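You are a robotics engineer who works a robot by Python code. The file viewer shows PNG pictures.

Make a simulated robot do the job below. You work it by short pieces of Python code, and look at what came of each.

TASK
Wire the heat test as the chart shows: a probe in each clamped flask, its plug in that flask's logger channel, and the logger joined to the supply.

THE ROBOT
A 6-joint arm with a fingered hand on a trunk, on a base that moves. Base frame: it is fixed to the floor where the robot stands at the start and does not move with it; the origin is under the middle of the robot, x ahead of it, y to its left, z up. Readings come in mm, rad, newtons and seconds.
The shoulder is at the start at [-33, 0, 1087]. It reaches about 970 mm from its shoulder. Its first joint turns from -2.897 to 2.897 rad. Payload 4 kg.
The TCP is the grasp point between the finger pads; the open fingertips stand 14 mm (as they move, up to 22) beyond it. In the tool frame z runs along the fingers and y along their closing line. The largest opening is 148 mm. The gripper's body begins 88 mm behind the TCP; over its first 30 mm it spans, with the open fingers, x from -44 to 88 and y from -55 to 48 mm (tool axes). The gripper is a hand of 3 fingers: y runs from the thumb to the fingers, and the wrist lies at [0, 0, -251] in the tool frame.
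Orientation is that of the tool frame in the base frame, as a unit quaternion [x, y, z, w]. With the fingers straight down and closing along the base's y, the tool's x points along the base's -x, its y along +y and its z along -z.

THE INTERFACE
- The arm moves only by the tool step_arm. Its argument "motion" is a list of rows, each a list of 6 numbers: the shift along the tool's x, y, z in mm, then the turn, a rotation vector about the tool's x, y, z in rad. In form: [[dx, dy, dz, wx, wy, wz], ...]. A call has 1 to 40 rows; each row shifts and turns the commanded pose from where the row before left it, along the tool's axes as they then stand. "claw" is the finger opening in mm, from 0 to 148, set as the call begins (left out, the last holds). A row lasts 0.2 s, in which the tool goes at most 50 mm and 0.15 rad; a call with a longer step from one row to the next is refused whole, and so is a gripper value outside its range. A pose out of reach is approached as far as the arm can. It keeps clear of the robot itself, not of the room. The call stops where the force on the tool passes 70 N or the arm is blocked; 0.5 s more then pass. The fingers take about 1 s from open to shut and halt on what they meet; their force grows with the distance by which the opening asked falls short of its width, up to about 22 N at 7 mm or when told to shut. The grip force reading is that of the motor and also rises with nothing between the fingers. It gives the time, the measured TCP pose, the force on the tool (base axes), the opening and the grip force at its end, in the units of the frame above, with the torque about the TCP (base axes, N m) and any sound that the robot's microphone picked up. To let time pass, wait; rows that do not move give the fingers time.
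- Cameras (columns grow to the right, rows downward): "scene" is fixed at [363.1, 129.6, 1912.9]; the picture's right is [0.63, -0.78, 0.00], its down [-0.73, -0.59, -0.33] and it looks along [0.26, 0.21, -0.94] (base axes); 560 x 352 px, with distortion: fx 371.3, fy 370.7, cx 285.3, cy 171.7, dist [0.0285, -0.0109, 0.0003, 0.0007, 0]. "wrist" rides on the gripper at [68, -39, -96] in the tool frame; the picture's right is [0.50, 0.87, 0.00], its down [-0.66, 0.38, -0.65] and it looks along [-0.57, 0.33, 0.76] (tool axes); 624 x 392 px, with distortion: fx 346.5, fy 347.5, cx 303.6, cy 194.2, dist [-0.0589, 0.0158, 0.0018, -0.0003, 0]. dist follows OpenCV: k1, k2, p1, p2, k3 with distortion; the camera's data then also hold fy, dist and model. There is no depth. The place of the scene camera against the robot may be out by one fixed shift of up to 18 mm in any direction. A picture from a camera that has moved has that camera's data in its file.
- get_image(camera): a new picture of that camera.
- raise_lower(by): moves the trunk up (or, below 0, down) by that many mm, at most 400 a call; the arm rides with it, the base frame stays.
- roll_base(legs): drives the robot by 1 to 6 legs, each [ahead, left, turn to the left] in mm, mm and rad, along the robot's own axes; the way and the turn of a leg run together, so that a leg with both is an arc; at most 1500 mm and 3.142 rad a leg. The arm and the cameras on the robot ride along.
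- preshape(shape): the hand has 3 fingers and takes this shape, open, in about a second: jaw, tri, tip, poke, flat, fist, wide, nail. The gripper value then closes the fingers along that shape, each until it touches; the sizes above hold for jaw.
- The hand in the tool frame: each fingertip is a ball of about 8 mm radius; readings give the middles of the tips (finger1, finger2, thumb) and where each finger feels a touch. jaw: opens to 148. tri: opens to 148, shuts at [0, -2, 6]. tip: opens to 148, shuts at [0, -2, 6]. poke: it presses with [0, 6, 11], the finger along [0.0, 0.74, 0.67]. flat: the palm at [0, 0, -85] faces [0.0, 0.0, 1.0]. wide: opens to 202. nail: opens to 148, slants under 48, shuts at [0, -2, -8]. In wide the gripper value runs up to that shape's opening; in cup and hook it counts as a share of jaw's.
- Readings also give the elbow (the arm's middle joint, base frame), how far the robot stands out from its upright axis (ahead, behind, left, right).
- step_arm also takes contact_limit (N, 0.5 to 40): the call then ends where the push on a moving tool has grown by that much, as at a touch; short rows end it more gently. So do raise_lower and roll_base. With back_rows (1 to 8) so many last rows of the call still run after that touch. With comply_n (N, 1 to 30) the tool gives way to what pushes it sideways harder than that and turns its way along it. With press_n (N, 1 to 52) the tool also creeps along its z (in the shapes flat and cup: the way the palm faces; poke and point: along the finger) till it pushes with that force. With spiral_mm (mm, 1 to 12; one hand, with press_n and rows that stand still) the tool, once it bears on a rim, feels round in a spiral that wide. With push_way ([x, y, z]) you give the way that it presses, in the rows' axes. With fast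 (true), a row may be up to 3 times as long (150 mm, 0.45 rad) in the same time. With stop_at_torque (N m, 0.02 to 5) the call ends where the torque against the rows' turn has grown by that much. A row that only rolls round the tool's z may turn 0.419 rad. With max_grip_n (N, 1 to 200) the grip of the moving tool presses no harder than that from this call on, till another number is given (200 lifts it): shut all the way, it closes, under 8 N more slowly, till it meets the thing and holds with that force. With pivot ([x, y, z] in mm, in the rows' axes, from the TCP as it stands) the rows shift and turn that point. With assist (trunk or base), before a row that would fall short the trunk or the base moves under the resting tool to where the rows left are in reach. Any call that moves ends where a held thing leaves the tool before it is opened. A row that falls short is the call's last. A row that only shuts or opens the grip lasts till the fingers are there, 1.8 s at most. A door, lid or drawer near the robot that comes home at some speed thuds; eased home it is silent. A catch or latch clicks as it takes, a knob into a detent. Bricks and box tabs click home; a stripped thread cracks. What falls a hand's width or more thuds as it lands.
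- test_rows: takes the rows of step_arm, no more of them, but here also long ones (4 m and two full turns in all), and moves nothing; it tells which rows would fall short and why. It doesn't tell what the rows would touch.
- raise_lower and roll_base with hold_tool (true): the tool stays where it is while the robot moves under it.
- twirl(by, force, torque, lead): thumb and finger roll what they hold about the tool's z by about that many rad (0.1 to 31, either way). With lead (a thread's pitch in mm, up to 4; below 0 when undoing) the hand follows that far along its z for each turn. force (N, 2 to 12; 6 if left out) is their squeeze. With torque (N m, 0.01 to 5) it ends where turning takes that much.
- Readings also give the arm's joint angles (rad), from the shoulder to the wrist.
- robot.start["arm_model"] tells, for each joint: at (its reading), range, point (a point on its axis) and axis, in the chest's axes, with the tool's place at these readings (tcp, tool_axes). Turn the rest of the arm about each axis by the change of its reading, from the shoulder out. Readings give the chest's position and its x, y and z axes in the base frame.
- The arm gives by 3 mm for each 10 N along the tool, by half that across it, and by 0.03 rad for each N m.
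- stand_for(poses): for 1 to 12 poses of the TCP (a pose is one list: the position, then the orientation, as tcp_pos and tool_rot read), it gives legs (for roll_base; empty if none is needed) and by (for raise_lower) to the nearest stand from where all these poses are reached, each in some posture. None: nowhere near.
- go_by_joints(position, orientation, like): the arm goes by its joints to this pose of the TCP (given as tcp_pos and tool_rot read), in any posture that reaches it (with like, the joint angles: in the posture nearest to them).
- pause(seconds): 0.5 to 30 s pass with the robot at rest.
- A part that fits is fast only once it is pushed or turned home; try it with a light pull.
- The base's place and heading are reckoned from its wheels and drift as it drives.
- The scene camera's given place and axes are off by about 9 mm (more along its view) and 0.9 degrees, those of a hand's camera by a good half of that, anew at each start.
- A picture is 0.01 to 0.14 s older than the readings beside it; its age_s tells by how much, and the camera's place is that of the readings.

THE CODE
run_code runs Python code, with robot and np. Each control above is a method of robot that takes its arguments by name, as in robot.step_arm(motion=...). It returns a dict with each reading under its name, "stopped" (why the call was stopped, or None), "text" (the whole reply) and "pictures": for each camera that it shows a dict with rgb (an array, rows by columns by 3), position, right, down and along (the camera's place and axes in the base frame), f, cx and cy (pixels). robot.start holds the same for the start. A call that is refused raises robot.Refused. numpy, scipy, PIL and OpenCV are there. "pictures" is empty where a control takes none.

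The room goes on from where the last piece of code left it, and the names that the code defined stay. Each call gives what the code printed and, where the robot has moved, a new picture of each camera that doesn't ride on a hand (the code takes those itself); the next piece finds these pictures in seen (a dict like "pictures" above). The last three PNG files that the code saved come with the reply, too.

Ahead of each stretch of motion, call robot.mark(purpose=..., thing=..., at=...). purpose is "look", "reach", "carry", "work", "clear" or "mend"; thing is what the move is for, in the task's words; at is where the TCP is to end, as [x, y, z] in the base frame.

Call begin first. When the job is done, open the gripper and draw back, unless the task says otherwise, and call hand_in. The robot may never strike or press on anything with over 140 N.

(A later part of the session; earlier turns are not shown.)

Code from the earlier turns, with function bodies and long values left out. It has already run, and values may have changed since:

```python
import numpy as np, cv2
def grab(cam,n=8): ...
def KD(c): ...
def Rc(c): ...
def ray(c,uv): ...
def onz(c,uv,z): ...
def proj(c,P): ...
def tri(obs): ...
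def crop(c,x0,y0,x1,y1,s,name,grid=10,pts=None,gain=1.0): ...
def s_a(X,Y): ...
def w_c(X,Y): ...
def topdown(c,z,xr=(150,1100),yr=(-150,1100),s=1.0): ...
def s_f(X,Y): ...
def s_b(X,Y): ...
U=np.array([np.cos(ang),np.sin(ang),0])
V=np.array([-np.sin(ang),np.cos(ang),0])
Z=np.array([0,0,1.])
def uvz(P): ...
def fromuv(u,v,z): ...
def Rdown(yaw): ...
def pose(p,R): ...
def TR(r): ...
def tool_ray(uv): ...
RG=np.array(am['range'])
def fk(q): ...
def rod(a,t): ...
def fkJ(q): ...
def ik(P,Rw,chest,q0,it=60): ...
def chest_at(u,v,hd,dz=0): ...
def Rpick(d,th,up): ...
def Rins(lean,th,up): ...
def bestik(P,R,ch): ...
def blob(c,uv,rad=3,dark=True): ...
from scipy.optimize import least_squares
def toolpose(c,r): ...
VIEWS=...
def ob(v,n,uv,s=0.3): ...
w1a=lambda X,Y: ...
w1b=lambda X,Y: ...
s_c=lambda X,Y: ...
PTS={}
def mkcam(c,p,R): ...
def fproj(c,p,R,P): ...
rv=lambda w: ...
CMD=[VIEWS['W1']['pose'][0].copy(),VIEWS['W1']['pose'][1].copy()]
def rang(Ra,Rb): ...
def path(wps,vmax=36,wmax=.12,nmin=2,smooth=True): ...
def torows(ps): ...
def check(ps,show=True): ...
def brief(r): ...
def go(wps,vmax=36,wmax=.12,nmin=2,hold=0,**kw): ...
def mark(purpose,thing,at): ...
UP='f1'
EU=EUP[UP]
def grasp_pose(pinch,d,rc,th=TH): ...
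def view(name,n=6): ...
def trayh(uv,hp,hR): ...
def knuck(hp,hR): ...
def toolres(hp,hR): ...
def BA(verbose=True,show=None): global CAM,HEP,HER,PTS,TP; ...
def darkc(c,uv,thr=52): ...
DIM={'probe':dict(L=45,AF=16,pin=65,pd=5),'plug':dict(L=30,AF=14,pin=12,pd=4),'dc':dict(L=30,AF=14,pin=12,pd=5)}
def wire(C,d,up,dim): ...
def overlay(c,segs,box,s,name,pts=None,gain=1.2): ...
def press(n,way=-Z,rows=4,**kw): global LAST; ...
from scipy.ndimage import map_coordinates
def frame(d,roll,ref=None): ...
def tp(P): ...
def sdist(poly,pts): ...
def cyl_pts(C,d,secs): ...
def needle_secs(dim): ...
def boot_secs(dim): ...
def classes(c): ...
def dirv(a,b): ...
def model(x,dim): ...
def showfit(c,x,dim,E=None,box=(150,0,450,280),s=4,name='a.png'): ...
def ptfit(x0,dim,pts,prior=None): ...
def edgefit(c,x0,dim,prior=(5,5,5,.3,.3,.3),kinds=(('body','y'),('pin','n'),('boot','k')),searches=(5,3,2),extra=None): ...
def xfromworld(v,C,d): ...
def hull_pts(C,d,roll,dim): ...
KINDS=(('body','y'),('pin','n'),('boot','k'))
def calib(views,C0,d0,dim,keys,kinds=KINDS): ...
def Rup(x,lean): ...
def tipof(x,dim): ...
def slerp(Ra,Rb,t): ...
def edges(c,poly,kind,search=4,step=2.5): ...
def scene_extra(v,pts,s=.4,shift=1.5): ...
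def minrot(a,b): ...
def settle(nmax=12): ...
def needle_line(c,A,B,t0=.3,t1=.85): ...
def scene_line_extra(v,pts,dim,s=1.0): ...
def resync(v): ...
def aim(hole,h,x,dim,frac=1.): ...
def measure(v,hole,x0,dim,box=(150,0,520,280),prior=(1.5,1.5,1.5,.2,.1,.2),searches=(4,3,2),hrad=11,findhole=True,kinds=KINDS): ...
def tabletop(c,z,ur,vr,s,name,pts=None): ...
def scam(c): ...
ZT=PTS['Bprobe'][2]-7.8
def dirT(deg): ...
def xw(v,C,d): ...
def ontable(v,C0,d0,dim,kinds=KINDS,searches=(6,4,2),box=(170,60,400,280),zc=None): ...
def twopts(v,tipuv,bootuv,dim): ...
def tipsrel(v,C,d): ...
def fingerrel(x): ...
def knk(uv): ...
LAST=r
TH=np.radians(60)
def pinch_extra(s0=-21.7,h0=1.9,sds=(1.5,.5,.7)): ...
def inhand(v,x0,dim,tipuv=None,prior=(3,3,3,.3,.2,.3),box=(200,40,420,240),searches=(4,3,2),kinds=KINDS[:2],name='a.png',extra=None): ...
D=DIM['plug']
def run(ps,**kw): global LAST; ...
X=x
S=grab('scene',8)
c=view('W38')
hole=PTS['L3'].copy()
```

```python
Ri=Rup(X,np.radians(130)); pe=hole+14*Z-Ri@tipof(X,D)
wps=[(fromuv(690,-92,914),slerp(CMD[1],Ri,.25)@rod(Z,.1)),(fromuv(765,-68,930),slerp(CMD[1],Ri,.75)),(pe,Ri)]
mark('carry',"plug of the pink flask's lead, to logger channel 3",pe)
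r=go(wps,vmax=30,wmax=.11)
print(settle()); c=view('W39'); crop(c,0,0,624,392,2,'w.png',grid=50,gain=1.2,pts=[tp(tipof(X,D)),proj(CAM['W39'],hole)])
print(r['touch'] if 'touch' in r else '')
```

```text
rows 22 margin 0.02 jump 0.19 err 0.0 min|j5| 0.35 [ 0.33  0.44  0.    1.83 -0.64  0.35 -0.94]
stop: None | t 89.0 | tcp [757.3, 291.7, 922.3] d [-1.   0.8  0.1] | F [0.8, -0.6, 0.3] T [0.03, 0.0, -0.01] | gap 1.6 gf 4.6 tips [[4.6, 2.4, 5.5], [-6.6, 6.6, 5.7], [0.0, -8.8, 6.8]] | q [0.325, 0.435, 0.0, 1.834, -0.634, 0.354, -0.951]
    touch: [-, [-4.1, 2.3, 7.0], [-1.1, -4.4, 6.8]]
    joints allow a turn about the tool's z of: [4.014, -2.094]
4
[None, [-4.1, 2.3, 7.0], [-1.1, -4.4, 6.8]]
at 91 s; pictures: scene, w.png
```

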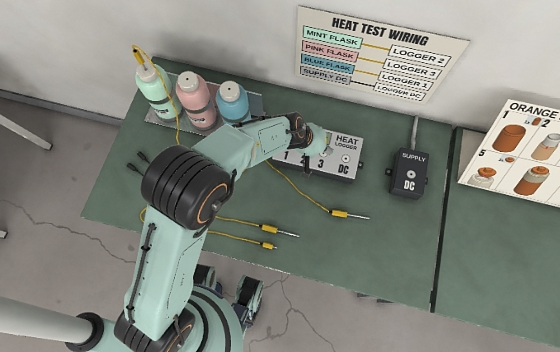

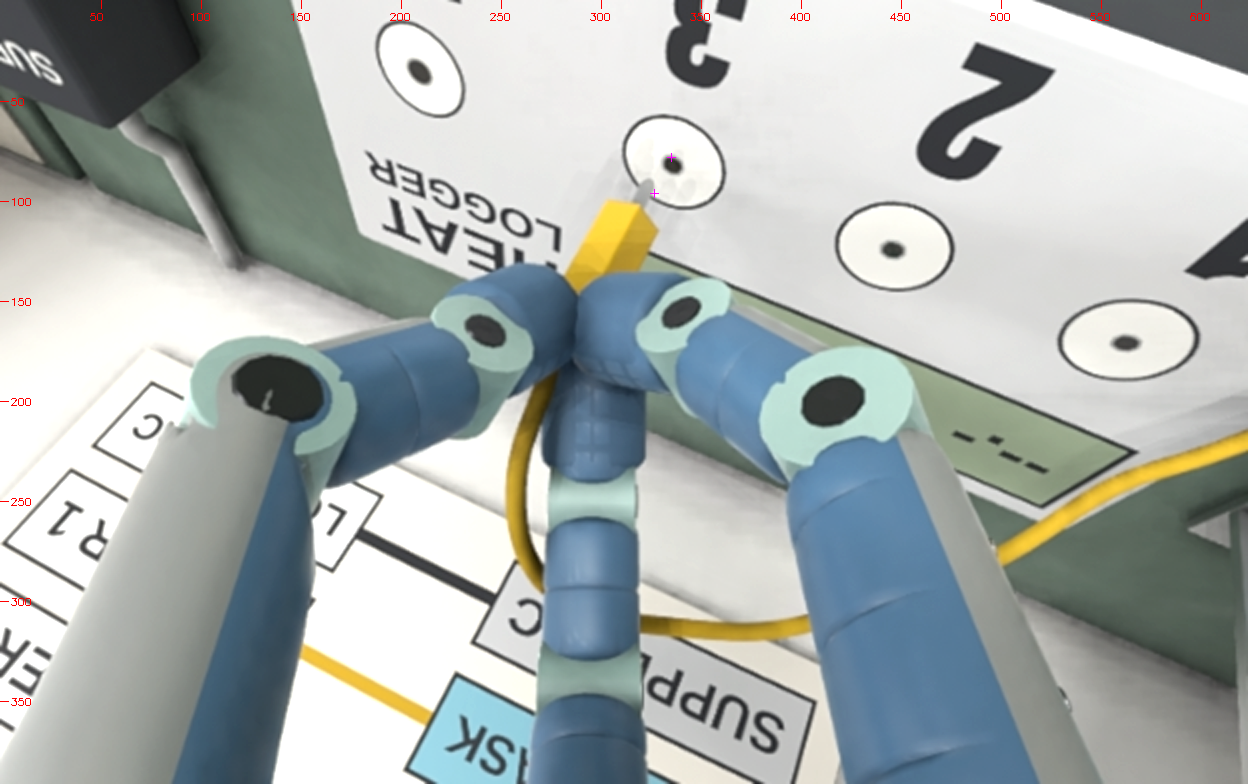

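```python
v='W39'; c=VIEWS[v]['c']
x=inhand(v,X,D,tipuv=(324.5,90.5),box=(270,50,370,160),kinds=KINDS[:2])
crop(c,290,60,370,130,12,'b.png',grid=10,gain=1.1,pts=[tp(tipof(x,D))])
for k in ('L1','L2','L3','LDC'):
    pr=proj(CAM[v],PTS[k]); hb=blob(c,pr,9); H=onz(CAM[v],hb,PTS[k][2]); print(k,pr.round(1),np.round(hb,1),uvz(H).round(1),uvz(PTS[k]).round(1))
fingerrel(x)
```

```text
x [ 3.4  0.8 27.8] [60.1 -4.6 -6.7] ex [-0.3  0.6  4.2] {'body': 41, 'pin': 22} tip [814.9 -57.3 867.4] d [-0.067 -0.025 -0.997]
L1 [561.7 166.9] [562.6 171.1] [820.2  55.5 854.2] [818.2  53.6 854.2]
L2 [445.2 120.7] [446.  124.6] [ 8.197e+02 -2.000e-01  8.543e+02] [817.8  -1.5 854.3]
L3 [335.1  78.4] [335.9  82.2] [819.5 -55.9 854. ] [817.5 -56.7 854. ]
LDC [208.3  32.3] [209.3  35.5] [ 818.7 -126.8  854.1] [ 816.9 -127.1  854.1]
finger s,rad,ang [(-18.4, 12.7, 91), (-22.8, 10.2, 148), (-21.5, 9.1, 28)]
at 91 s; pictures: a.png, b.png
```

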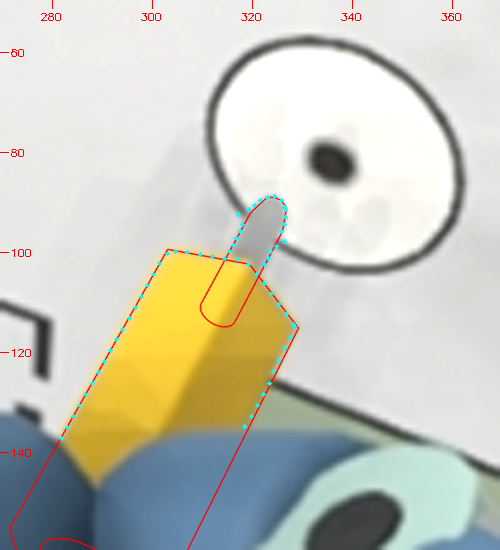

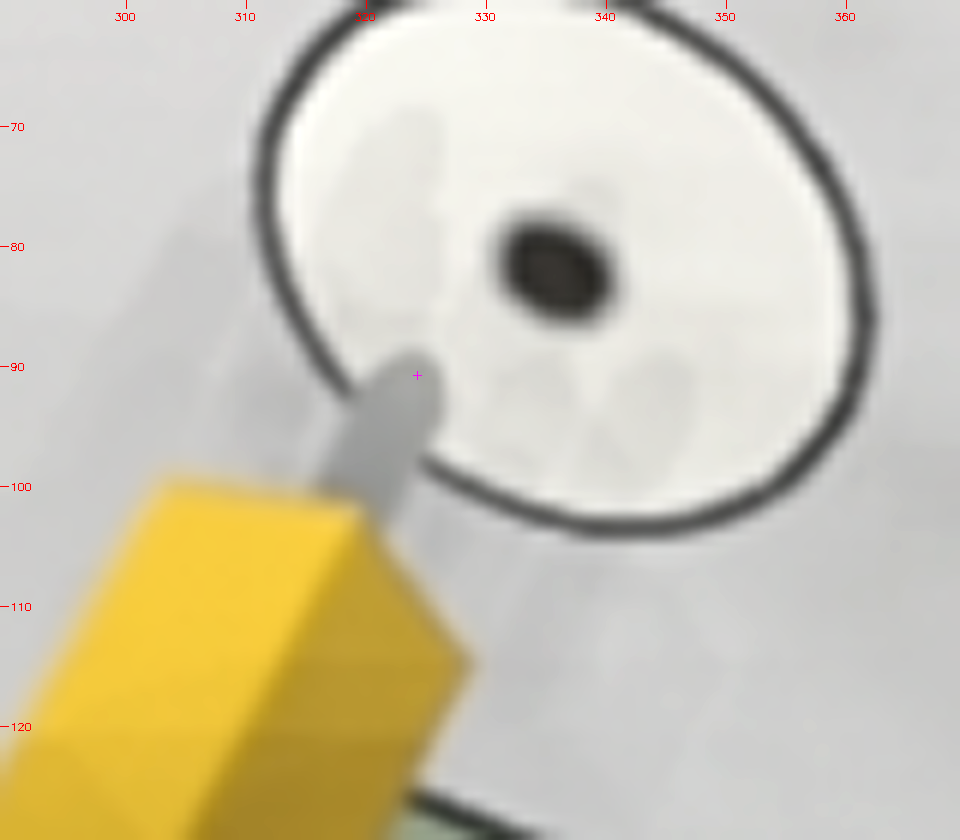

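```python
p,R=VIEWS[v]['pose']
hb=blob(c,proj(CAM[v],PTS['L3']),9); H=onz(CAM[v],hb,854.2)
def tryfit(v,x0,ex,prior=(3,3,3,.3,.2,.3)):
    c=VIEWS[v]['c']; x,E,sd=edgefit(c,x0,D,searches=(3,2,2),prior=prior,kinds=KINDS[:2],extra=ex); p,R=VIEWS[v]['pose']
    M=model(x,D); res=np.concatenate([sdist(M[k],E[k]) for k in E]); t=tipof(x,D)
    print(v,x[:3].round(1),np.degrees(x[3:]).round(1),'pinch',(pinch_extra(0,0,(1,1,1))(x)).round(1),'rms %.2f'%res.std(),'mean %.2f'%res.mean(),'tip',t.round(1),'range %.1f'%np.linalg.norm(t-HEP),'tip-H',uvz(p+R@t-H).round(1)); return x
for ex in (None,pinch_extra(),pinch_extra(sds=(1,.3,3)),pinch_extra(sds=(.3,.2,.2))):
    tryfit('W39',x,ex); tryfit('W38',X,ex)
crop(VIEWS['W39']['c'],240,80,350,220,8,'b.png',grid=10,gain=1.3)
```

```text
W39 [ 3.4  0.8 27.8] [60.1 -4.6 -6.7] pinch [-22.1   0.3   4.8] rms 0.40 mean -0.05 tip [16.8  5.9 52.3] range 163.8 tip-H [-4.4 -1.4 13.2]
W38 [ 2.7  2.  28.1] [61.1 -0.7 -0.5] pinch [-22.4   0.    4.6] rms 0.32 mean -0.03 tip [14.8  8.6 52.9] range 165.7 tip-H [-165.8  -80.7    8.7]
W39 [ 3.4  0.8 27.8] [60.1 -4.6 -6.7] pinch [-22.1   0.3   4.8] rms 0.40 mean -0.05 tip [16.8  5.9 52.3] range 163.8 tip-H [-4.4 -1.4 13.2]
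W38 [ 2.9  1.9 27.6] [60.6 -1.1 -0.9] pinch [-22.   -0.    4.5] rms 0.28 mean -0.04 tip [15.2  8.4 52.3] range 165.0 tip-H [-165.4  -80.8    9.4]
W39 [ 3.4  0.8 27.8] [60.1 -4.6 -6.7] pinch [-22.1   0.3   4.8] rms 0.40 mean -0.05 tip [16.8  5.9 52.3] range 163.8 tip-H [-4.4 -1.4 13.2]
W38 [ 2.9  1.8 27.5] [60.3 -1.3 -1.1] pinch [-21.8   0.    4.6] rms 0.29 mean -0.03 tip [15.4  8.3 52.1] range 164.7 tip-H [-165.3  -80.8    9.6]
W39 [ 3.4  0.8 27.8] [60.1 -4.6 -6.7] pinch [-22.1   0.3   4.8] rms 0.40 mean -0.05 tip [16.8  5.9 52.3] range 163.8 tip-H [-4.4 -1.4 13.2]
W38 [ 3.   1.8 27.3] [60.6 -1.3 -1.1] pinch [-21.8  -0.    4.3] rms 0.37 mean -0.05 tip [15.3  8.2 52. ] range 164.7 tip-H [-165.3  -80.7    9.7]
at 91 s; pictures: b.png
```

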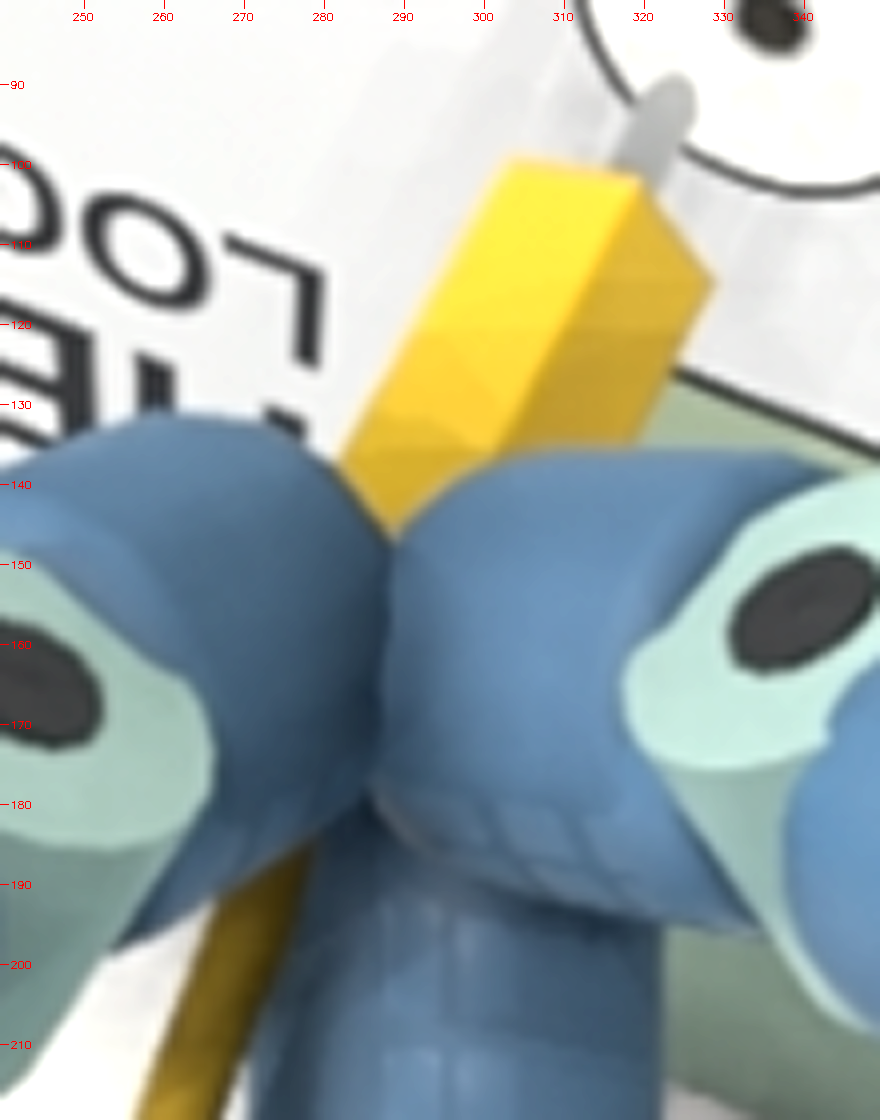

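```python
def njac(f,h):
    def J(x): return np.array([(f(x+np.eye(len(x))[i]*h[i])-f(x-np.eye(len(x))[i]*h[i]))/(2*h[i]) for i in range(len(x))]).T
    return J
def edgefit(c,x0,dim,prior=(5,5,5,.3,.3,.3),kinds=(('body','y'),('pin','n'),('boot','k')),searches=(5,3,2),extra=None):
    x=np.array(x0,float)
    for se in searches:
        M=model(x,dim); E={k:edges(c,M[k],kd,se,2.5 if k=='body' else 1.5) for k,kd in kinds}
        def f(x):
            M=model(x,dim); return np.concatenate([sdist(M[k],E[k])/.7 for k in E if len(E[k])]+[(x-x0)/np.array(prior)]+([extra(x)] if extra else []))
        s=least_squares(f,x,jac=njac(f,[.05,.05,.05,.002,.002,.005]),loss='cauchy',f_scale=1.,x_scale=[1,1,1,.02,.02,.05]); x=s.x
    sd=np.sqrt(np.diag(np.linalg.inv(s.jac.T@s.jac)))
    return x,E,sd
for ex in (None,pinch_extra(),pinch_extra(sds=(1,.3,3)),pinch_extra(sds=(.3,.2,.2))):
    x1=tryfit('W39',x,ex); tryfit('W38',X,ex)
```

```text
W39 [ 2.5  1.4 30. ] [59.5 -4.9 -6.9] pinch [-23.6   1.7   6.6] rms 0.27 mean 0.03 tip [16.1  6.5 54.3] range 166.0 tip-H [-2.9 -1.8 11.5]
W38 [ 2.8  2.  28. ] [61.  -0.8 -0.7] pinch [-22.3  -0.    4.6] rms 0.42 mean -0.06 tip [14.9  8.5 52.7] range 165.5 tip-H [-165.7  -80.7    8.9]
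W39 [ 3.4  0.8 27.8] [60.1 -4.6 -6.7] pinch [-22.1   0.3   4.8] rms 0.40 mean -0.05 tip [16.8  5.9 52.3] range 163.8 tip-H [-4.4 -1.4 13.2]
W38 [ 2.9  1.9 27.6] [60.5 -1.2 -1. ] pinch [-21.9  -0.    4.5] rms 0.28 mean -0.04 tip [15.3  8.4 52.2] range 164.9 tip-H [-165.4  -80.8    9.5]
W39 [ 3.4  0.8 27.8] [60.1 -4.6 -6.7] pinch [-22.1   0.3   4.8] rms 0.40 mean -0.05 tip [16.8  5.9 52.3] range 163.8 tip-H [-4.4 -1.4 13.2]
W38 [ 2.9  1.9 27.6] [60.5 -1.2 -1.1] pinch [-21.9  -0.    4.5] rms 0.29 mean -0.04 tip [15.3  8.3 52.2] range 164.9 tip-H [-165.4  -80.8    9.5]
W39 [ 3.6  0.7 27.4] [60.2 -4.5 -6.8] pinch [-21.8   0.1   4.5] rms 0.43 mean -0.05 tip [16.9  5.8 51.9] range 163.4 tip-H [-4.7 -1.3 13.5]
W38 [ 3.   1.8 27.3] [60.3 -1.4 -1.3] pinch [-21.7  -0.    4.5] rms 0.35 mean -0.06 tip [15.5  8.2 51.9] range 164.5 tip-H [-165.2  -80.8    9.8]
at 91 s; pictures: none, as the robot has not moved
```

```python
X=x.copy(); X[:3]+=0.4*(tipof(x,D)-HEP)/164
def resync2(v):
    CMD[0]=VIEWS[v]['pose'][0].copy(); CMD[1]=VIEWS[v]['pose'][1].copy()
print('rot diff cmd/meas',np.degrees(rang(CMD[1],VIEWS[v]['pose'][1])).round(2))
resync2(v); pe,Ri=aim(H,3.,X,D)
mark('work',"plug of the pink flask's lead, into logger channel 3",pe-17*Z)
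r=go([(pe,Ri)],vmax=5,wmax=.03,nmin=3)
print(settle()); v='W40'; c=view(v)
x=inhand(v,X,D,box=(280,50,370,150),kinds=KINDS[:2],searches=(3,2))
p,R=VIEWS[v]['pose']; pr=proj(CAM[v],H); print(pr)
crop(c,290,60,360,125,12,'b.png',grid=10,gain=1.0,pts=[tp(tipof(x,D)),pr])
```

```text
rot diff cmd/meas 0.42
rows 3 margin 0.68 jump 0.04 err 0.0 min|j5| 0.24 [ 0.34  0.44  0.    1.88 -0.71  0.24 -0.85]
stop: None | t 92.1 | tcp [757.7, 292.1, 913.2] d [-0.8 -0.   1.6] | F [0.3, 0.1, -1.0] T [-0.03, 0.02, -0.02] | gap 1.6 gf 5.0 tips [[4.6, 2.4, 5.5], [-6.6, 6.6, 5.7], [0.0, -8.8, 6.8]] | q [0.342, 0.436, 0.0, 1.885, -0.724, 0.239, -0.838]
    touch: [-, -, [-1.6, -4.6, 7.1]]
    joints allow a turn about the tool's z of: [3.84, -2.094]
1
x [ 3.5  0.8 27.8] [59.6 -5.  -7. ] ex [-0.2  0.8  4.4] {'body': 41, 'pin': 23} tip [817.8 -55.9 858.8] d [-0.012  0.    -1.   ]
[327.659025    86.02135304]
at 92 s; pictures: scene, a.png, b.png
```

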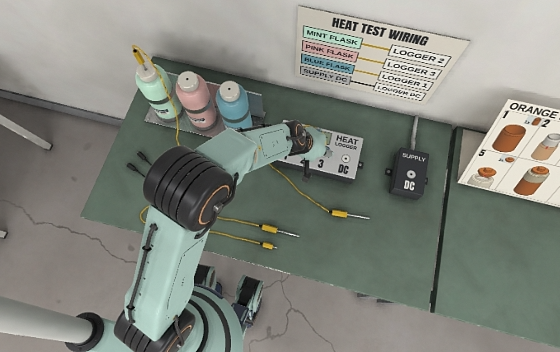

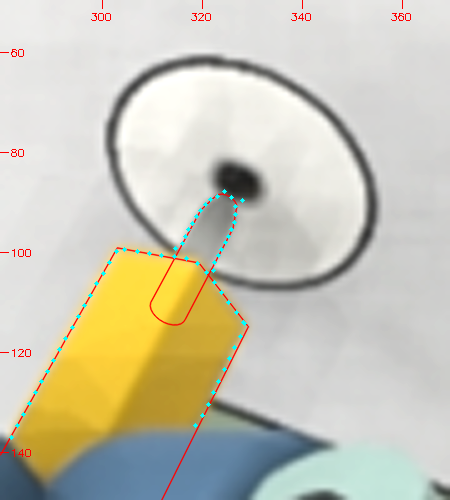

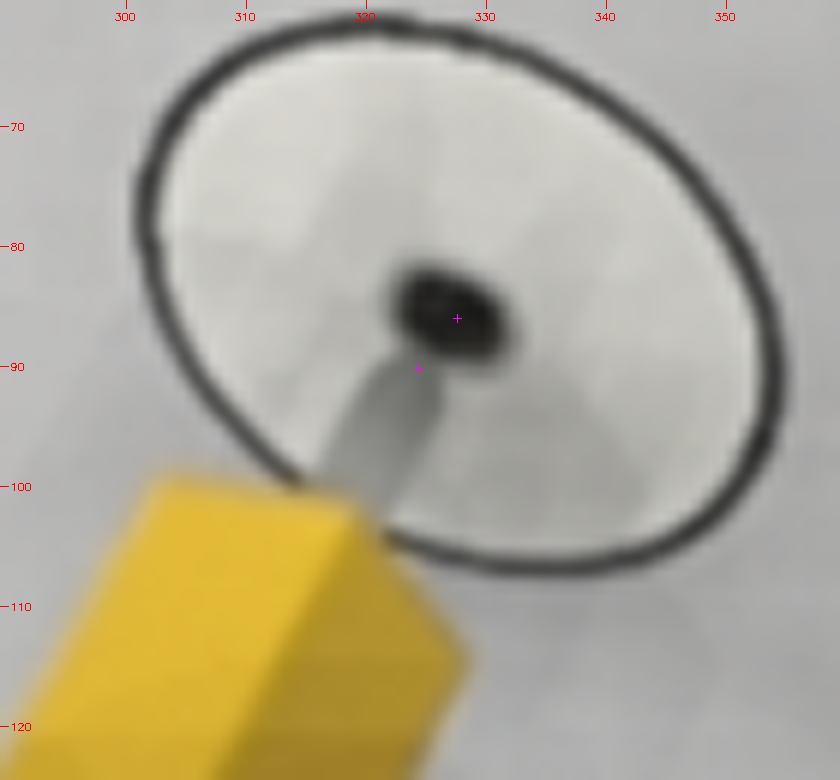

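```python
def ringfit(v,P,r0=11.):
    # centre of the dark outline ring of a socket, on its plane; returns centre, radius
    c=VIEWS[v]['c']; g=c['f64'].mean(2); P=np.array(P,float)
    for it in range(3):
        out=[]
        for a in np.arange(0,2*np.pi,.1):
            rr=r0+np.arange(-2.5,2.51,.1) if it==0 else r0+np.arange(-1.2,1.21,.05); Q=P+rr[:,None]*(np.cos(a)*U+np.sin(a)*V); uv=proj(CAM[v],Q)
            if uv.min()<1 or uv[:,0].max()>622 or uv[:,1].max()>390: continue
            s=map_coordinates(g,[uv[:,1],uv[:,0]],order=1); j=s.argmin()
            if j<3 or j>len(s)-4 or min(s[0],s[-1])-s[j]<25: continue
            w=np.clip(s[j]+.5*(min(s[0],s[-1])-s[j])-s,0,None); out.append((w@Q)/w.sum())
        if len(out)<12: return None,None,0
        out=np.array(out); f=least_squares(lambda y:np.hypot(out[:,0]-y[0],out[:,1]-y[1])-y[2],[P[0],P[1],r0],loss='cauchy',f_scale=.15); P[:2]=f.x[:2]; r0=f.x[2]
    return P,r0,len(out)
for vv in ('W39','W40'):
    for k in ('L1','L2','L3','LDC'):
        P,rr,n=ringfit(vv,np.r_[(PTS[k]+1.5*U+.7*V)[:2],854.2]); print(vv,k,None if P is None else (uvz(P).round(2),round(rr,2),n))
```

```text
W39 L1 (array([820.07,  55.2 , 854.2 ]), np.float64(12.92), 63)
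W39 L2 (array([ 8.1958e+02, -4.3000e-01,  8.5420e+02]), np.float64(12.91), 63)
W39 L3 (array([819.09, -55.87, 854.2 ]), np.float64(12.93), 60)
W39 LDC (array([ 818.47, -126.53,  854.2 ]), np.float64(12.89), 63)
W40 L1 (array([820.19,  55.67, 854.2 ]), np.float64(12.99), 63)
W40 L2 (array([ 8.1968e+02, -2.8000e-01,  8.5420e+02]), np.float64(12.99), 63)
W40 L3 (array([819.15, -56.08, 854.2 ]), np.float64(13.0), 59)
W40 LDC (array([ 818.55, -127.2 ,  854.2 ]), np.float64(12.98), 63)
at 92 s; pictures: none, as the robot has not moved
```

```python
p0=CMD[0].copy(); R0=CMD[1].copy(); Ts0=VIEWS['W40']['pose'][0].copy()
ps=[(p0+.5*U-1.5*Z,R0)]+[(p0+.5*U-(1.5+1.2*i)*Z,R0) for i in range(1,8)]
r=run(ps,contact_limit=2.5)
print(settle()); v='W41'; c=view(v); print('moved',uvz(VIEWS[v]['pose'][0]-Ts0).round(1))
x=inhand(v,x,D,box=(280,50,370,150),kinds=KINDS[:1],searches=(3,2))
P,rr,n=ringfit(v,fromuv(819,-56,854.2),13); print(uvz(P),rr,n)
crop(c,285,60,365,135,11,'b.png',grid=10,gain=1.0,pts=[tp(tipof(x,D)),proj(CAM[v],P)])
```

```text
stop: stopped in row 4: the force on the tool changed by as much as was asked; the commanded pose now lies on the row's line, as far along as the tool got | t 93.4 | tcp [758.0, 292.1, 910.4] d [0. 0. 0.] | F [-0.5, -0.1, 1.1] T [-0.01, 0.01, -0.02] | gap 0.8 gf 7.1 tips [[3.7, 2.9, 5.1], [-6.6, 6.6, 5.7], [0.0, -8.8, 6.8]] | q [0.34, 0.442, 0.0, 1.883, -0.735, 0.237, -0.826]
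    joints allow a turn about the tool's z of: [3.84, -2.094]
    stopped in row 4: the force on the tool changed by as much as was asked; the commanded pose now lies on the row's line, as far along as the tool got
1
moved [ 1.1  0.3 -2. ]
x [ 3.5  0.6 28.1] [62.6 -4.1 -7. ] ex [-0.6 -0.3  3.1] {'body': 41} tip [820.2 -56.8 856.5] d [ 0.034 -0.031 -0.999]
[819.31120741 -56.35275016 854.2       ] 12.966233703767172 58
at 93 s; pictures: scene, a.png, b.png
```

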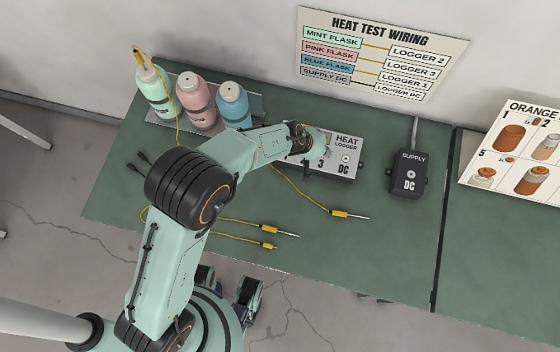

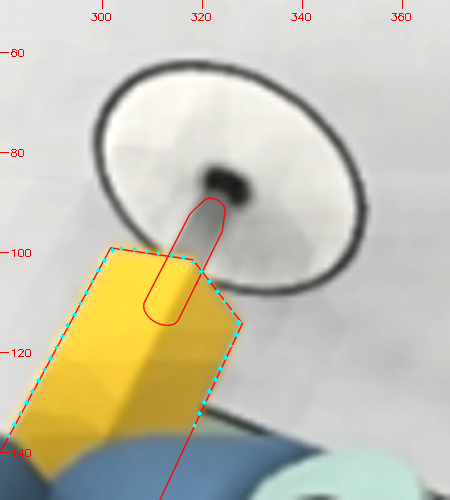

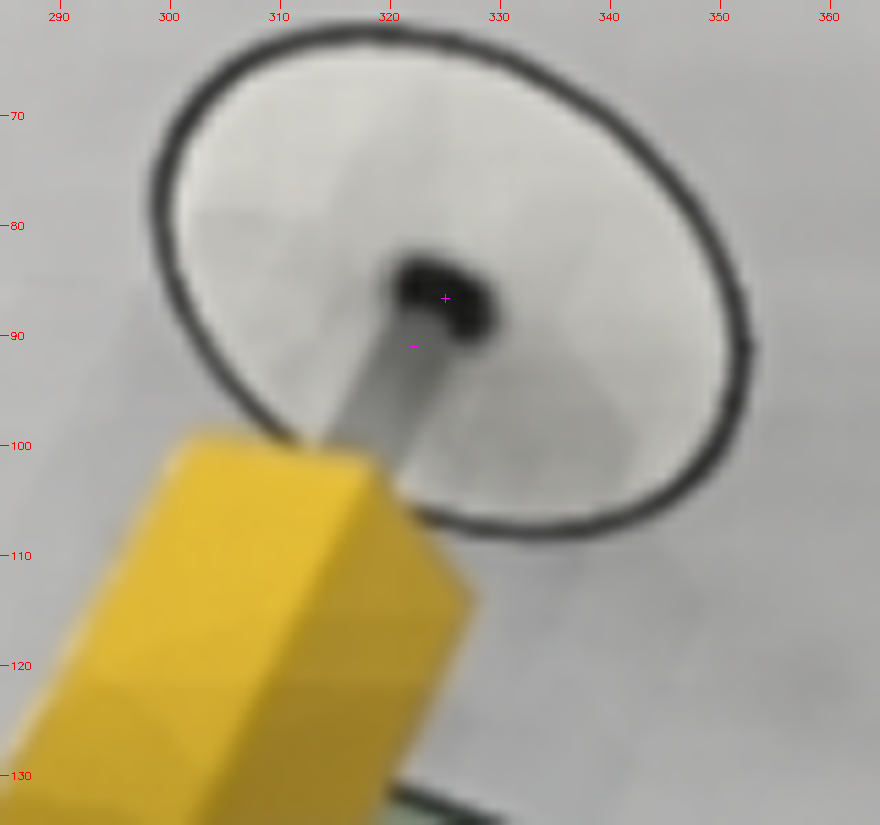

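```python
def meanF(n=20):
    Fs=[];Ts=[]
    for i in range(n):
        q=robot.get_image(camera='wrist')
        if 'force' not in q: print(q.keys(),q['text']); return None
        Fs.append(q['force']);Ts.append(q['torque'])
    return np.mean(Fs,0),np.std(Fs,0),np.mean(Ts,0),q
o=meanF(); print(o[:3] if o else None); print(o[3]['text'] if o else '')
for t in [(322,91),(322.3,89.8)]:
    print(uvz(onz(CAM[v],t,854.2)-P).round(2))
crop(c,310,76,340,104,28,'b.png',grid=5,gain=1.2)
```

```text
dict_keys(['stopped', 'text', 'taken', 'pictures']) taken
None

[ 3.33 -1.12  0.  ]
[ 2.53 -1.06  0.  ]
at 93 s; pictures: b.png
```

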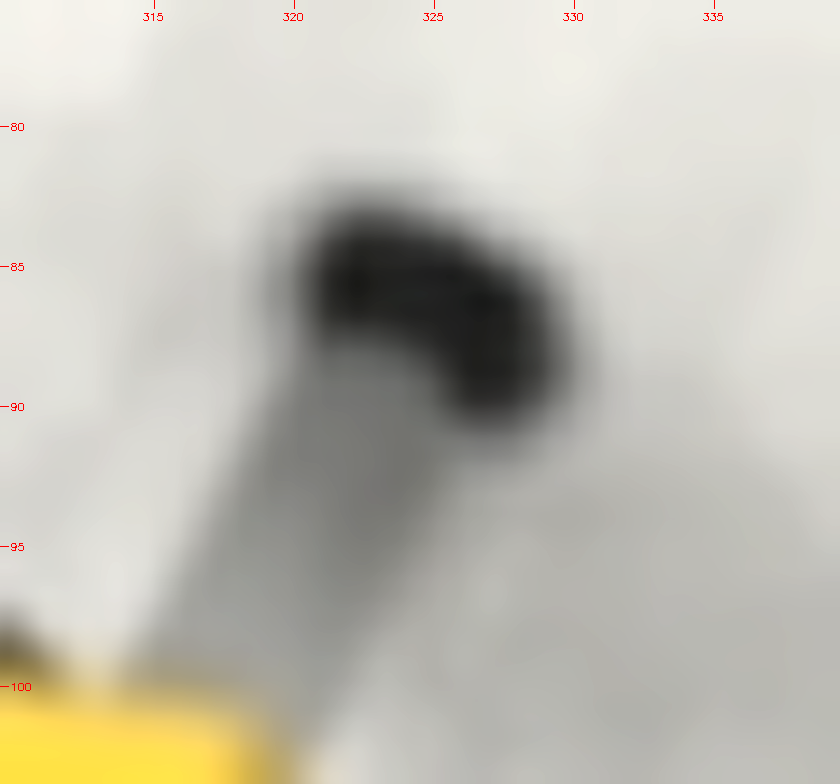

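```python
r=robot.pause(seconds=0.6); LAST=r; print(r['text'])
```

```text
time_s: 94.0
tcp_pos: [758.0, 292.0, 910.3]
tool_rot: [-0.018, 0.965, -0.09, 0.246]
force: [0.2, -0.2, 1.4]
mean force: [-0.26, -0.16, 1.35]
torque: [0.01, -0.03, -0.01]
finger_gap: 0.9
gripper_force: 5.6
shape: jaw
fingertips: [[3.7, 2.9, 5.1], [-6.6, 6.6, 5.7], [0.0, -8.8, 6.8]]
joint angles: [0.34, 0.442, 0.0, 1.883, -0.735, 0.237, -0.826]
elbow: [397.9, 325.8, 1376.5]
trunk travel left (down, up): [-239.0, 78.0]
robot x, y, heading: [189.3, 303.3, 0.427]
stands out: [555.0, 297.0, 385.0, 284.0]
chest position: [129.4, 276.1, 1092.0]
chest axes: [[0.8988, 0.4077, -0.161], [-0.4131, 0.9107, 0.0], [0.1466, 0.0665, 0.987]]
at 94 s; pictures: scene
```

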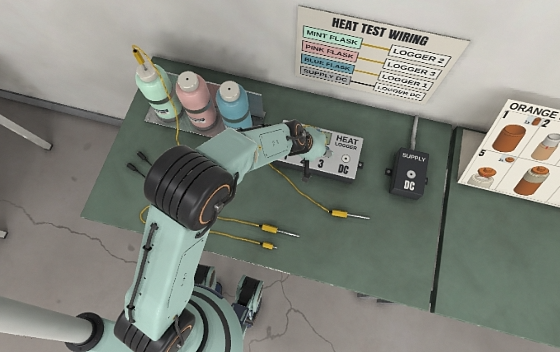

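```python
CMD[0],CMD[1]=TR(LAST); p0=CMD[0].copy(); R0=CMD[1].copy(); Ts1=VIEWS['W41']['pose'][0].copy()
sh=-2.5*U+1.0*V
r=run([(p0+.9*Z+.1*sh,R0),(p0+1.1*Z+.7*sh,R0),(p0+.9*Z+sh,R0)])
print(settle()); v='W42'; c=view(v); print('moved',uvz(VIEWS[v]['pose'][0]-Ts1).round(1))
x=inhand(v,x,D,box=(280,50,370,150),kinds=KINDS[:1],searches=(3,2))
P,rr,n=ringfit(v,fromuv(819,-56,854.2),13); print(uvz(P),rr,n,tp(tipof(x,D)),proj(CAM[v],P))
crop(c,305,72,345,112,20,'b.png',grid=5,gain=1.1,pts=[tp(tipof(x,D)),proj(CAM[v],P)])
```

```text
stop: None | t 94.8 | tcp [756.8, 291.7, 910.7] d [ 1.5 -0.2 -0.5] | F [0.3, 0.4, -0.2] T [0.01, 0.01, -0.03] | gap 1.1 gf 4.9 tips [[4.5, 3.5, 5.5], [-6.6, 6.6, 5.7], [0.0, -8.8, 6.8]] | q [0.342, 0.436, 0.0, 1.892, -0.74, 0.234, -0.82]
    joints allow a turn about the tool's z of: [3.84, -2.269]
2
moved [-1.9 -0.2  0.2]
x [ 3.4  0.2 28.7] [62.1 -4.8 -7.1] ex [-0.8 -0.2  4.1] {'body': 42} tip [818.  -57.6 856.3] d [ 0.02  -0.032 -0.999]
[819.3322076  -56.36807508 854.2       ] 12.925834681187476 54 [321.17257034  89.63063503] [324.98602285  89.53104325]
at 95 s; pictures: scene, a.png, b.png
```

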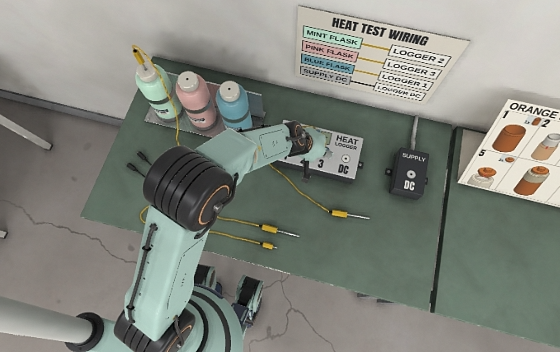

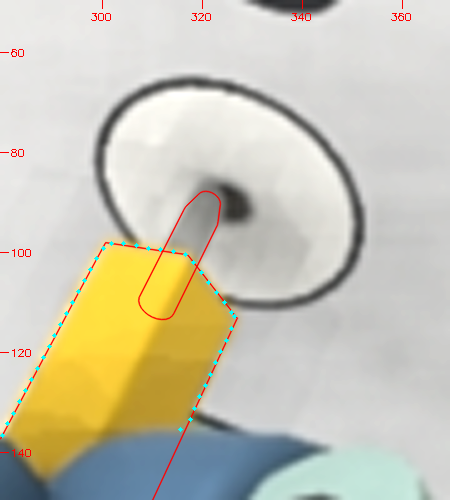

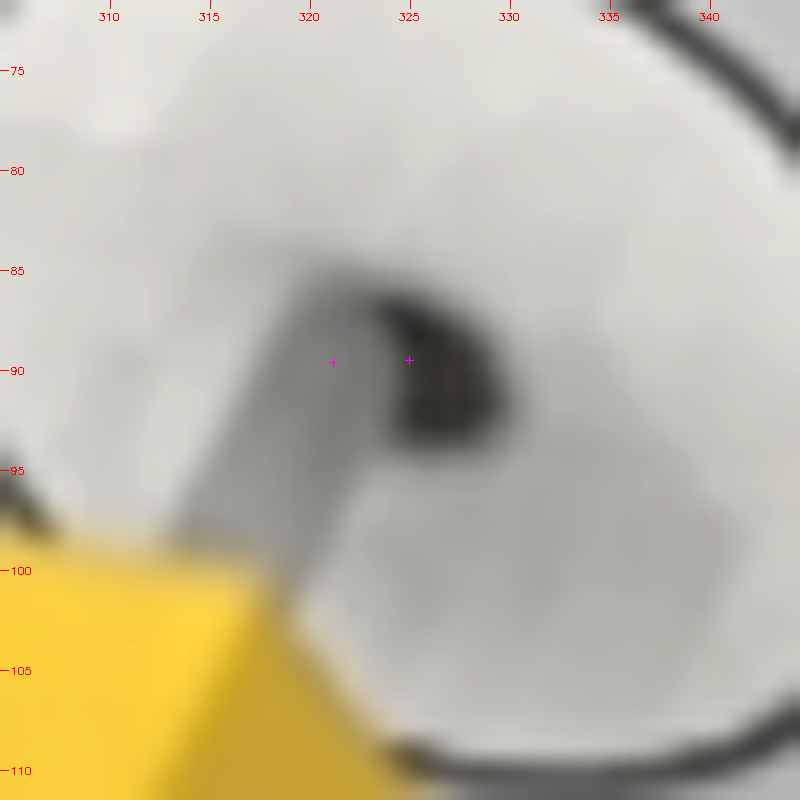

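```python
off=P-onz(CAM[v],(321.3,89.0),854.4); off[2]=0; print(uvz(off).round(2))
Ts2=VIEWS[v]['pose'][0].copy(); p0=CMD[0].copy()
r=run([(p0+.6*off+.1*Z,R0),(p0+off,R0)])
print(settle()); v='W43'; c=view(v); print('moved',uvz(VIEWS[v]['pose'][0]-Ts2).round(1))
x=inhand(v,x,D,box=(280,50,370,150),kinds=KINDS[:1],searches=(3,2))
P,rr,n=ringfit(v,fromuv(819,-56,854.2),13); print(uvz(P),rr,n,tp(tipof(x,D)),proj(CAM[v],P))
crop(c,302,72,342,112,20,'b.png',grid=5,gain=1.1,pts=[tp(tipof(x,D)),proj(CAM[v],P)])
```

```text
[-0.26  1.74  0.  ]
stop: None | t 95.4 | tcp [754.7, 293.1, 910.5] d [ 0.3 -0.2 -0.7] | F [-0.1, -1.1, -0.1] T [0.01, 0.02, 0.01] | gap 1.1 gf 4.7 tips [[4.5, 3.5, 5.5], [-6.6, 6.6, 5.7], [0.0, -8.8, 6.8]] | q [0.339, 0.435, 0.0, 1.897, -0.752, 0.236, -0.806]
    joints allow a turn about the tool's z of: [3.84, -2.269]
1
moved [-1.   2.3  0. ]
x [ 3.4  0.2 28.8] [62.4 -4.6 -6.8] ex [-0.9 -0.3  4. ] {'body': 41} tip [817.2 -55.5 856.2] d [ 0.024 -0.035 -0.999]
[818.91080984 -56.31218389 854.2       ] 12.917168098317045 53 [320.97635454  89.82966373] [320.57129927  88.90344841]
at 95 s; pictures: scene, a.png, b.png
```

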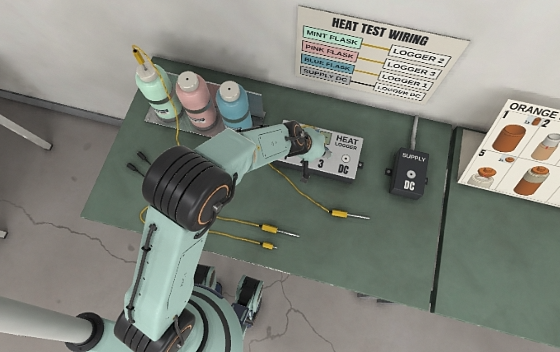

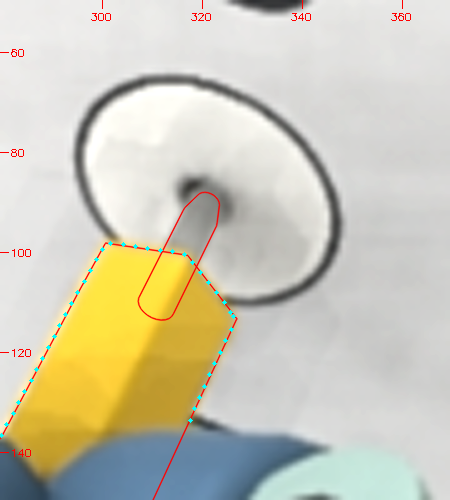

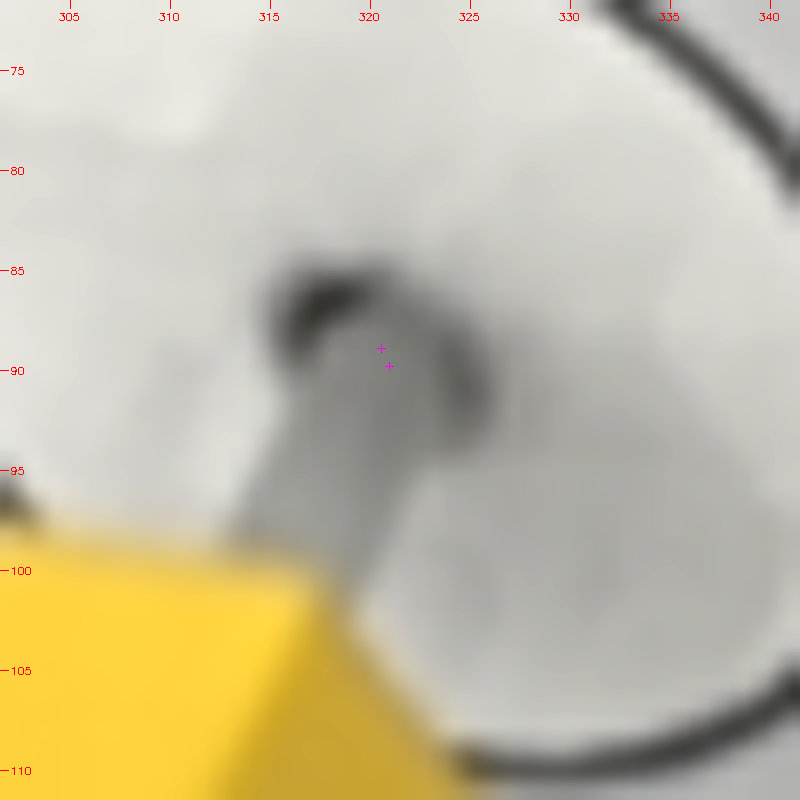

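```python
Ts3=VIEWS[v]['pose'][0].copy(); p0=CMD[0].copy()
r=run([(p0+.2*U-h*Z,R0) for h in np.arange(1.5,16,1.5)],contact_limit=4)
print(settle()); v='W44'; c=view(v); print('moved',uvz(VIEWS[v]['pose'][0]-Ts3).round(1))
x=inhand(v,x,D,box=(270,50,370,160),kinds=KINDS[:1],searches=(4,3,2))
P,rr,n=ringfit(v,fromuv(819,-56,854.2),13); print(uvz(P),rr,n,tp(tipof(x,D)),proj(CAM[v],P))
```

```text
stop: stopped in row 8: the force on the tool changed by as much as was asked; the commanded pose now lies on the row's line, as far along as the tool got | t 97.5 | tcp [754.4, 293.8, 903.9] d [0. 0. 0.] | F [0.5, -0.3, -0.6] T [0.02, 0.02, 0.01] | gap 0.6 gf 9.4 tips [[4.3, 2.8, 5.3], [-6.9, 3.9, 4.8], [-0.4, -8.7, 5.6]] | q [0.337, 0.449, 0.0, 1.897, -0.805, 0.225, -0.75]
    joints allow a turn about the tool's z of: [3.84, -2.269]
    stopped in row 8: the force on the tool changed by as much as was asked; the commanded pose now lies on the row's line, as far along as the tool got
2
moved [ 0.2  0.2 -6.6]
x [ 0.9 -2.  29.5] [59.4 -3.8 -7.8] ex [-0.9 -0.1  9.9] {'body': 39} tip [818.3 -56.7 850.6] d [ 0.003  0.016 -1.   ]
[819.82606604 -57.04147658 854.2       ] 13.032814118124051 51 [316.93963972  91.32693674] [313.08718945  98.72268697]
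at 97 s; pictures: scene, a.png
```

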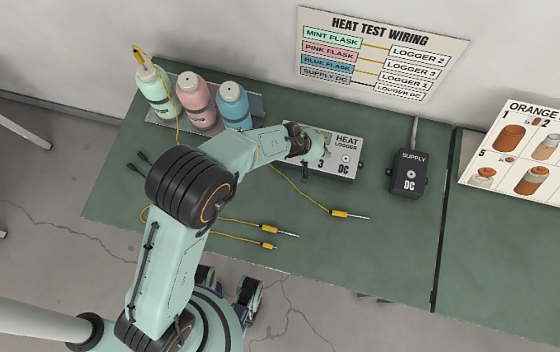

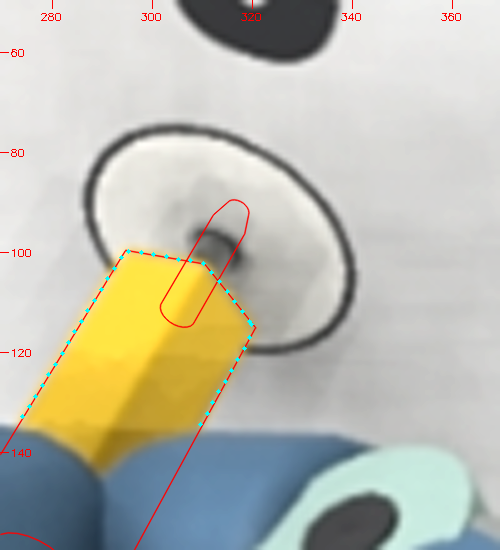

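```python
HL3=fromuv(819.2,-56.3,854.2)
def insocket(v,H,dim,depth0,roll0=0,box=(240,40,400,200),kinds=KINDS[:1],searches=(5,3,2),tilt=.03):
    # fit depth, tilt and roll of a part whose axis passes through the hole H
    c=VIEWS[v]['c']
    def g(y):
        d=-Z+y[1]*U+y[2]*V; d/=np.linalg.norm(d); C=H+y[4]*U+y[5]*V+d*(y[0]-dim['pin']-dim['L']/2); x=xw(v,C,d); x[5]=y[3]; return x
    y0=np.array([depth0,0,0,roll0,0,0.]); y=y0.copy()
    for se in searches:
        M=model(g(y),dim); E={k:edges(c,M[k],kd,se,2) for k,kd in kinds}
        f=lambda y:np.concatenate([sdist(model(g(y),dim)[k],E[k])/.7 for k in E if len(E[k])]+[(y-y0)/[10,tilt,tilt,1,.25,.25]])
        y=least_squares(f,y,jac=njac(f,[.05,.002,.002,.005,.05,.05]),loss='cauchy',x_scale=[1,.02,.02,.05,1,1]).x
    showfit(c,g(y),dim,E,box=box,s=5); print('depth %.1f of %.1f'%(y[0],dim['pin']),'tilt',np.degrees(y[1:3]).round(1),'roll',round(np.degrees(y[3])),'off',y[4:].round(2),{k:len(e) for k,e in E.items()}); return y,g(y)
y,xx=insocket(v,P,D,5,x[5]); fingerrel(xx)
zs=854.2-y[0]+D['pin']+D['L']; print('shoulder z',zs)
Rv=minrot(CMD[1]@Z,-Z)@CMD[1]; pv=np.r_[HL3[:2],zs+6+8.5]
for sp in (0,-.4,.4,-.8,.8):
    ps=path([(pv,Rv@rod(Z,sp))],vmax=5,wmax=.07); print(sp,end=' '); check(ps)
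crop(c,0,0,624,392,2,'w.png',grid=50,gain=1.1)
```

```text
depth 4.7 of 13.8 tilt [1. 1.] roll -8 off [-0.06 -0.08] {'body': 48}
finger s,rad,ang [(-19.5, 17.8, 98), (-24.8, 12.3, 131), (-23.7, 11.5, 58)]
shoulder z 892.3620426963303
0 rows 10 margin 0.69 jump 0.24 err 0.1 min|j5| 0.25 [ 0.44  0.68  0.    1.31  0.08  1.   -1.66]
-0.4 rows 12 margin 0.68 jump 0.26 err 0.1 min|j5| 0.24 [ 0.44  0.68  0.    1.31  0.08  1.   -2.06]
0.4 rows 12 margin 0.69 jump 0.18 err 0.1 min|j5| 0.25 [ 0.44  0.68  0.    1.31  0.08  1.   -1.26]
-0.8 rows 16 margin 0.54 jump 0.25 err 0.0 min|j5| 0.23 [ 0.44  0.68  0.    1.31  0.08  1.   -2.46]
0.8 rows 16 margin 0.68 jump 0.13 err 0.0 min|j5| 0.24 [ 0.44  0.68  0.    1.31  0.08  1.   -0.86]
at 97 s; pictures: a.png, w.png
```

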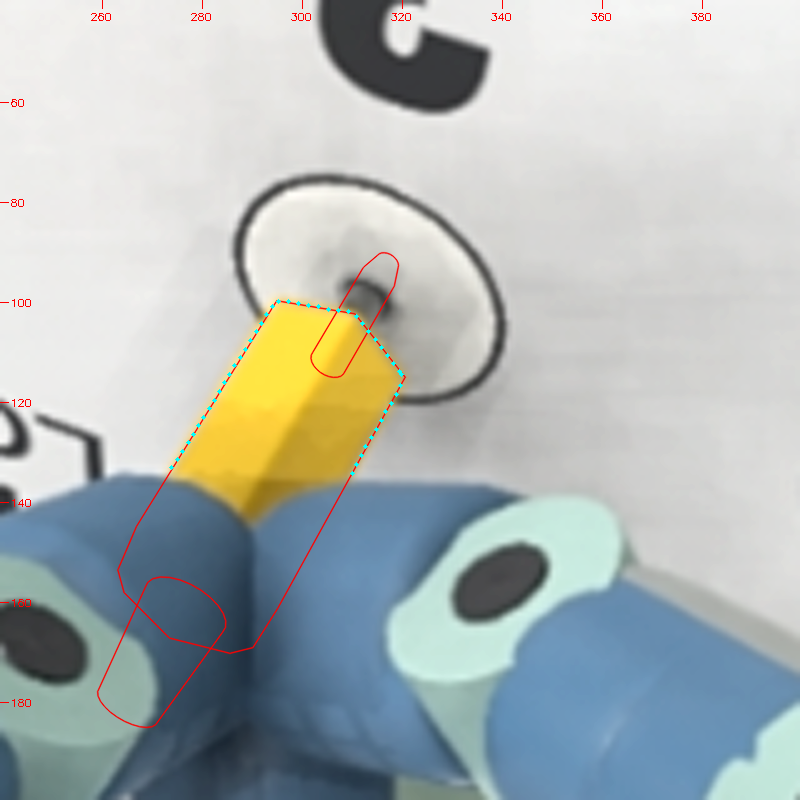

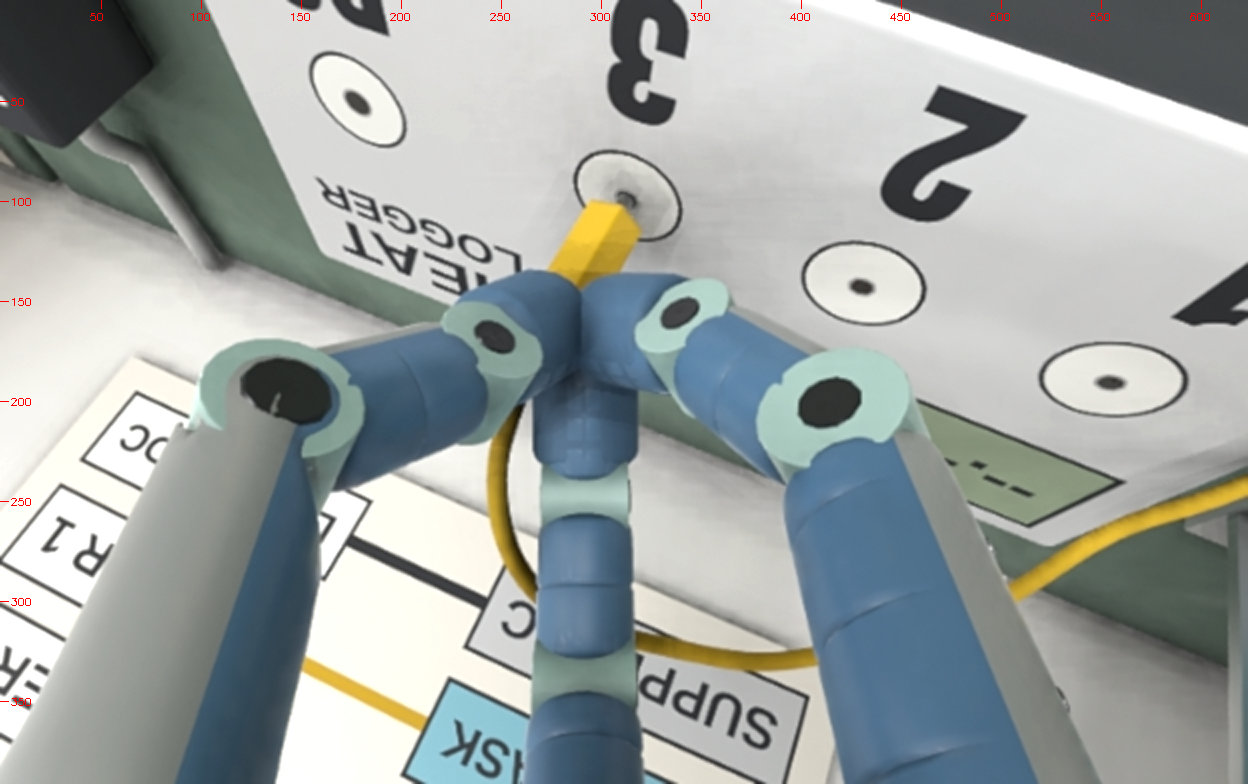

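```python
CMD[0],CMD[1]=TR(LAST); Rv=minrot(CMD[1]@Z,-Z)@CMD[1]@rod(Z,-.15); pv=np.r_[HL3[:2],zs+6+8.5]
mark('reach',"plug in logger channel 3, to press it home",pv)
p0=CMD[0].copy()
ps=[(p0+1.0*Z,CMD[1])]+path([(.55*p0+.45*pv+2.5*Z,slerp(CMD[1],Rv,.45)),(pv,Rv)],vmax=5,wmax=.08)
r=run(ps,claw=19)
print(settle()); v='W45'; c=view(v)
P,rr,n=ringfit(v,HL3,13); print(None if P is None else uvz(P),rr,n)
y,xx=insocket(v,HL3 if P is None else P,D,4.7,xx[5],box=(230,80,400,240)); fingerrel(xx)
crop(c,0,0,624,392,2,'w.png',grid=50,gain=1.1)
```

```text
stop: None | t 100.0 | tcp [769.7, 287.2, 907.8] d [ 0.7 -0.6  0.9] | F [-0.8, -0.8, 0.5] T [0.02, -0.02, 0.04] | gap 18.7 gf 0.1 tips [[15.1, 9.1, 5.7], [-14.6, 8.6, 6.2], [-0.4, -17.0, 5.6]] | q [0.44, 0.681, 0.0, 1.316, 0.08, 1.002, -1.806]
    joints allow a turn about the tool's z of: [4.712, -1.047]
3
[818.873347   -56.35637123 854.2       ] 12.900882605821005 49
depth 4.0 of 13.8 tilt [-6.3  0.4] roll -1 off [ 0.14 -0.09] {'body': 64}
finger s,rad,ang [(-21.5, 20.8, 82), (-24.2, 12.4, -154), (-22.8, 18.9, -17)]
at 100 s; pictures: scene, a.png, w.png
```

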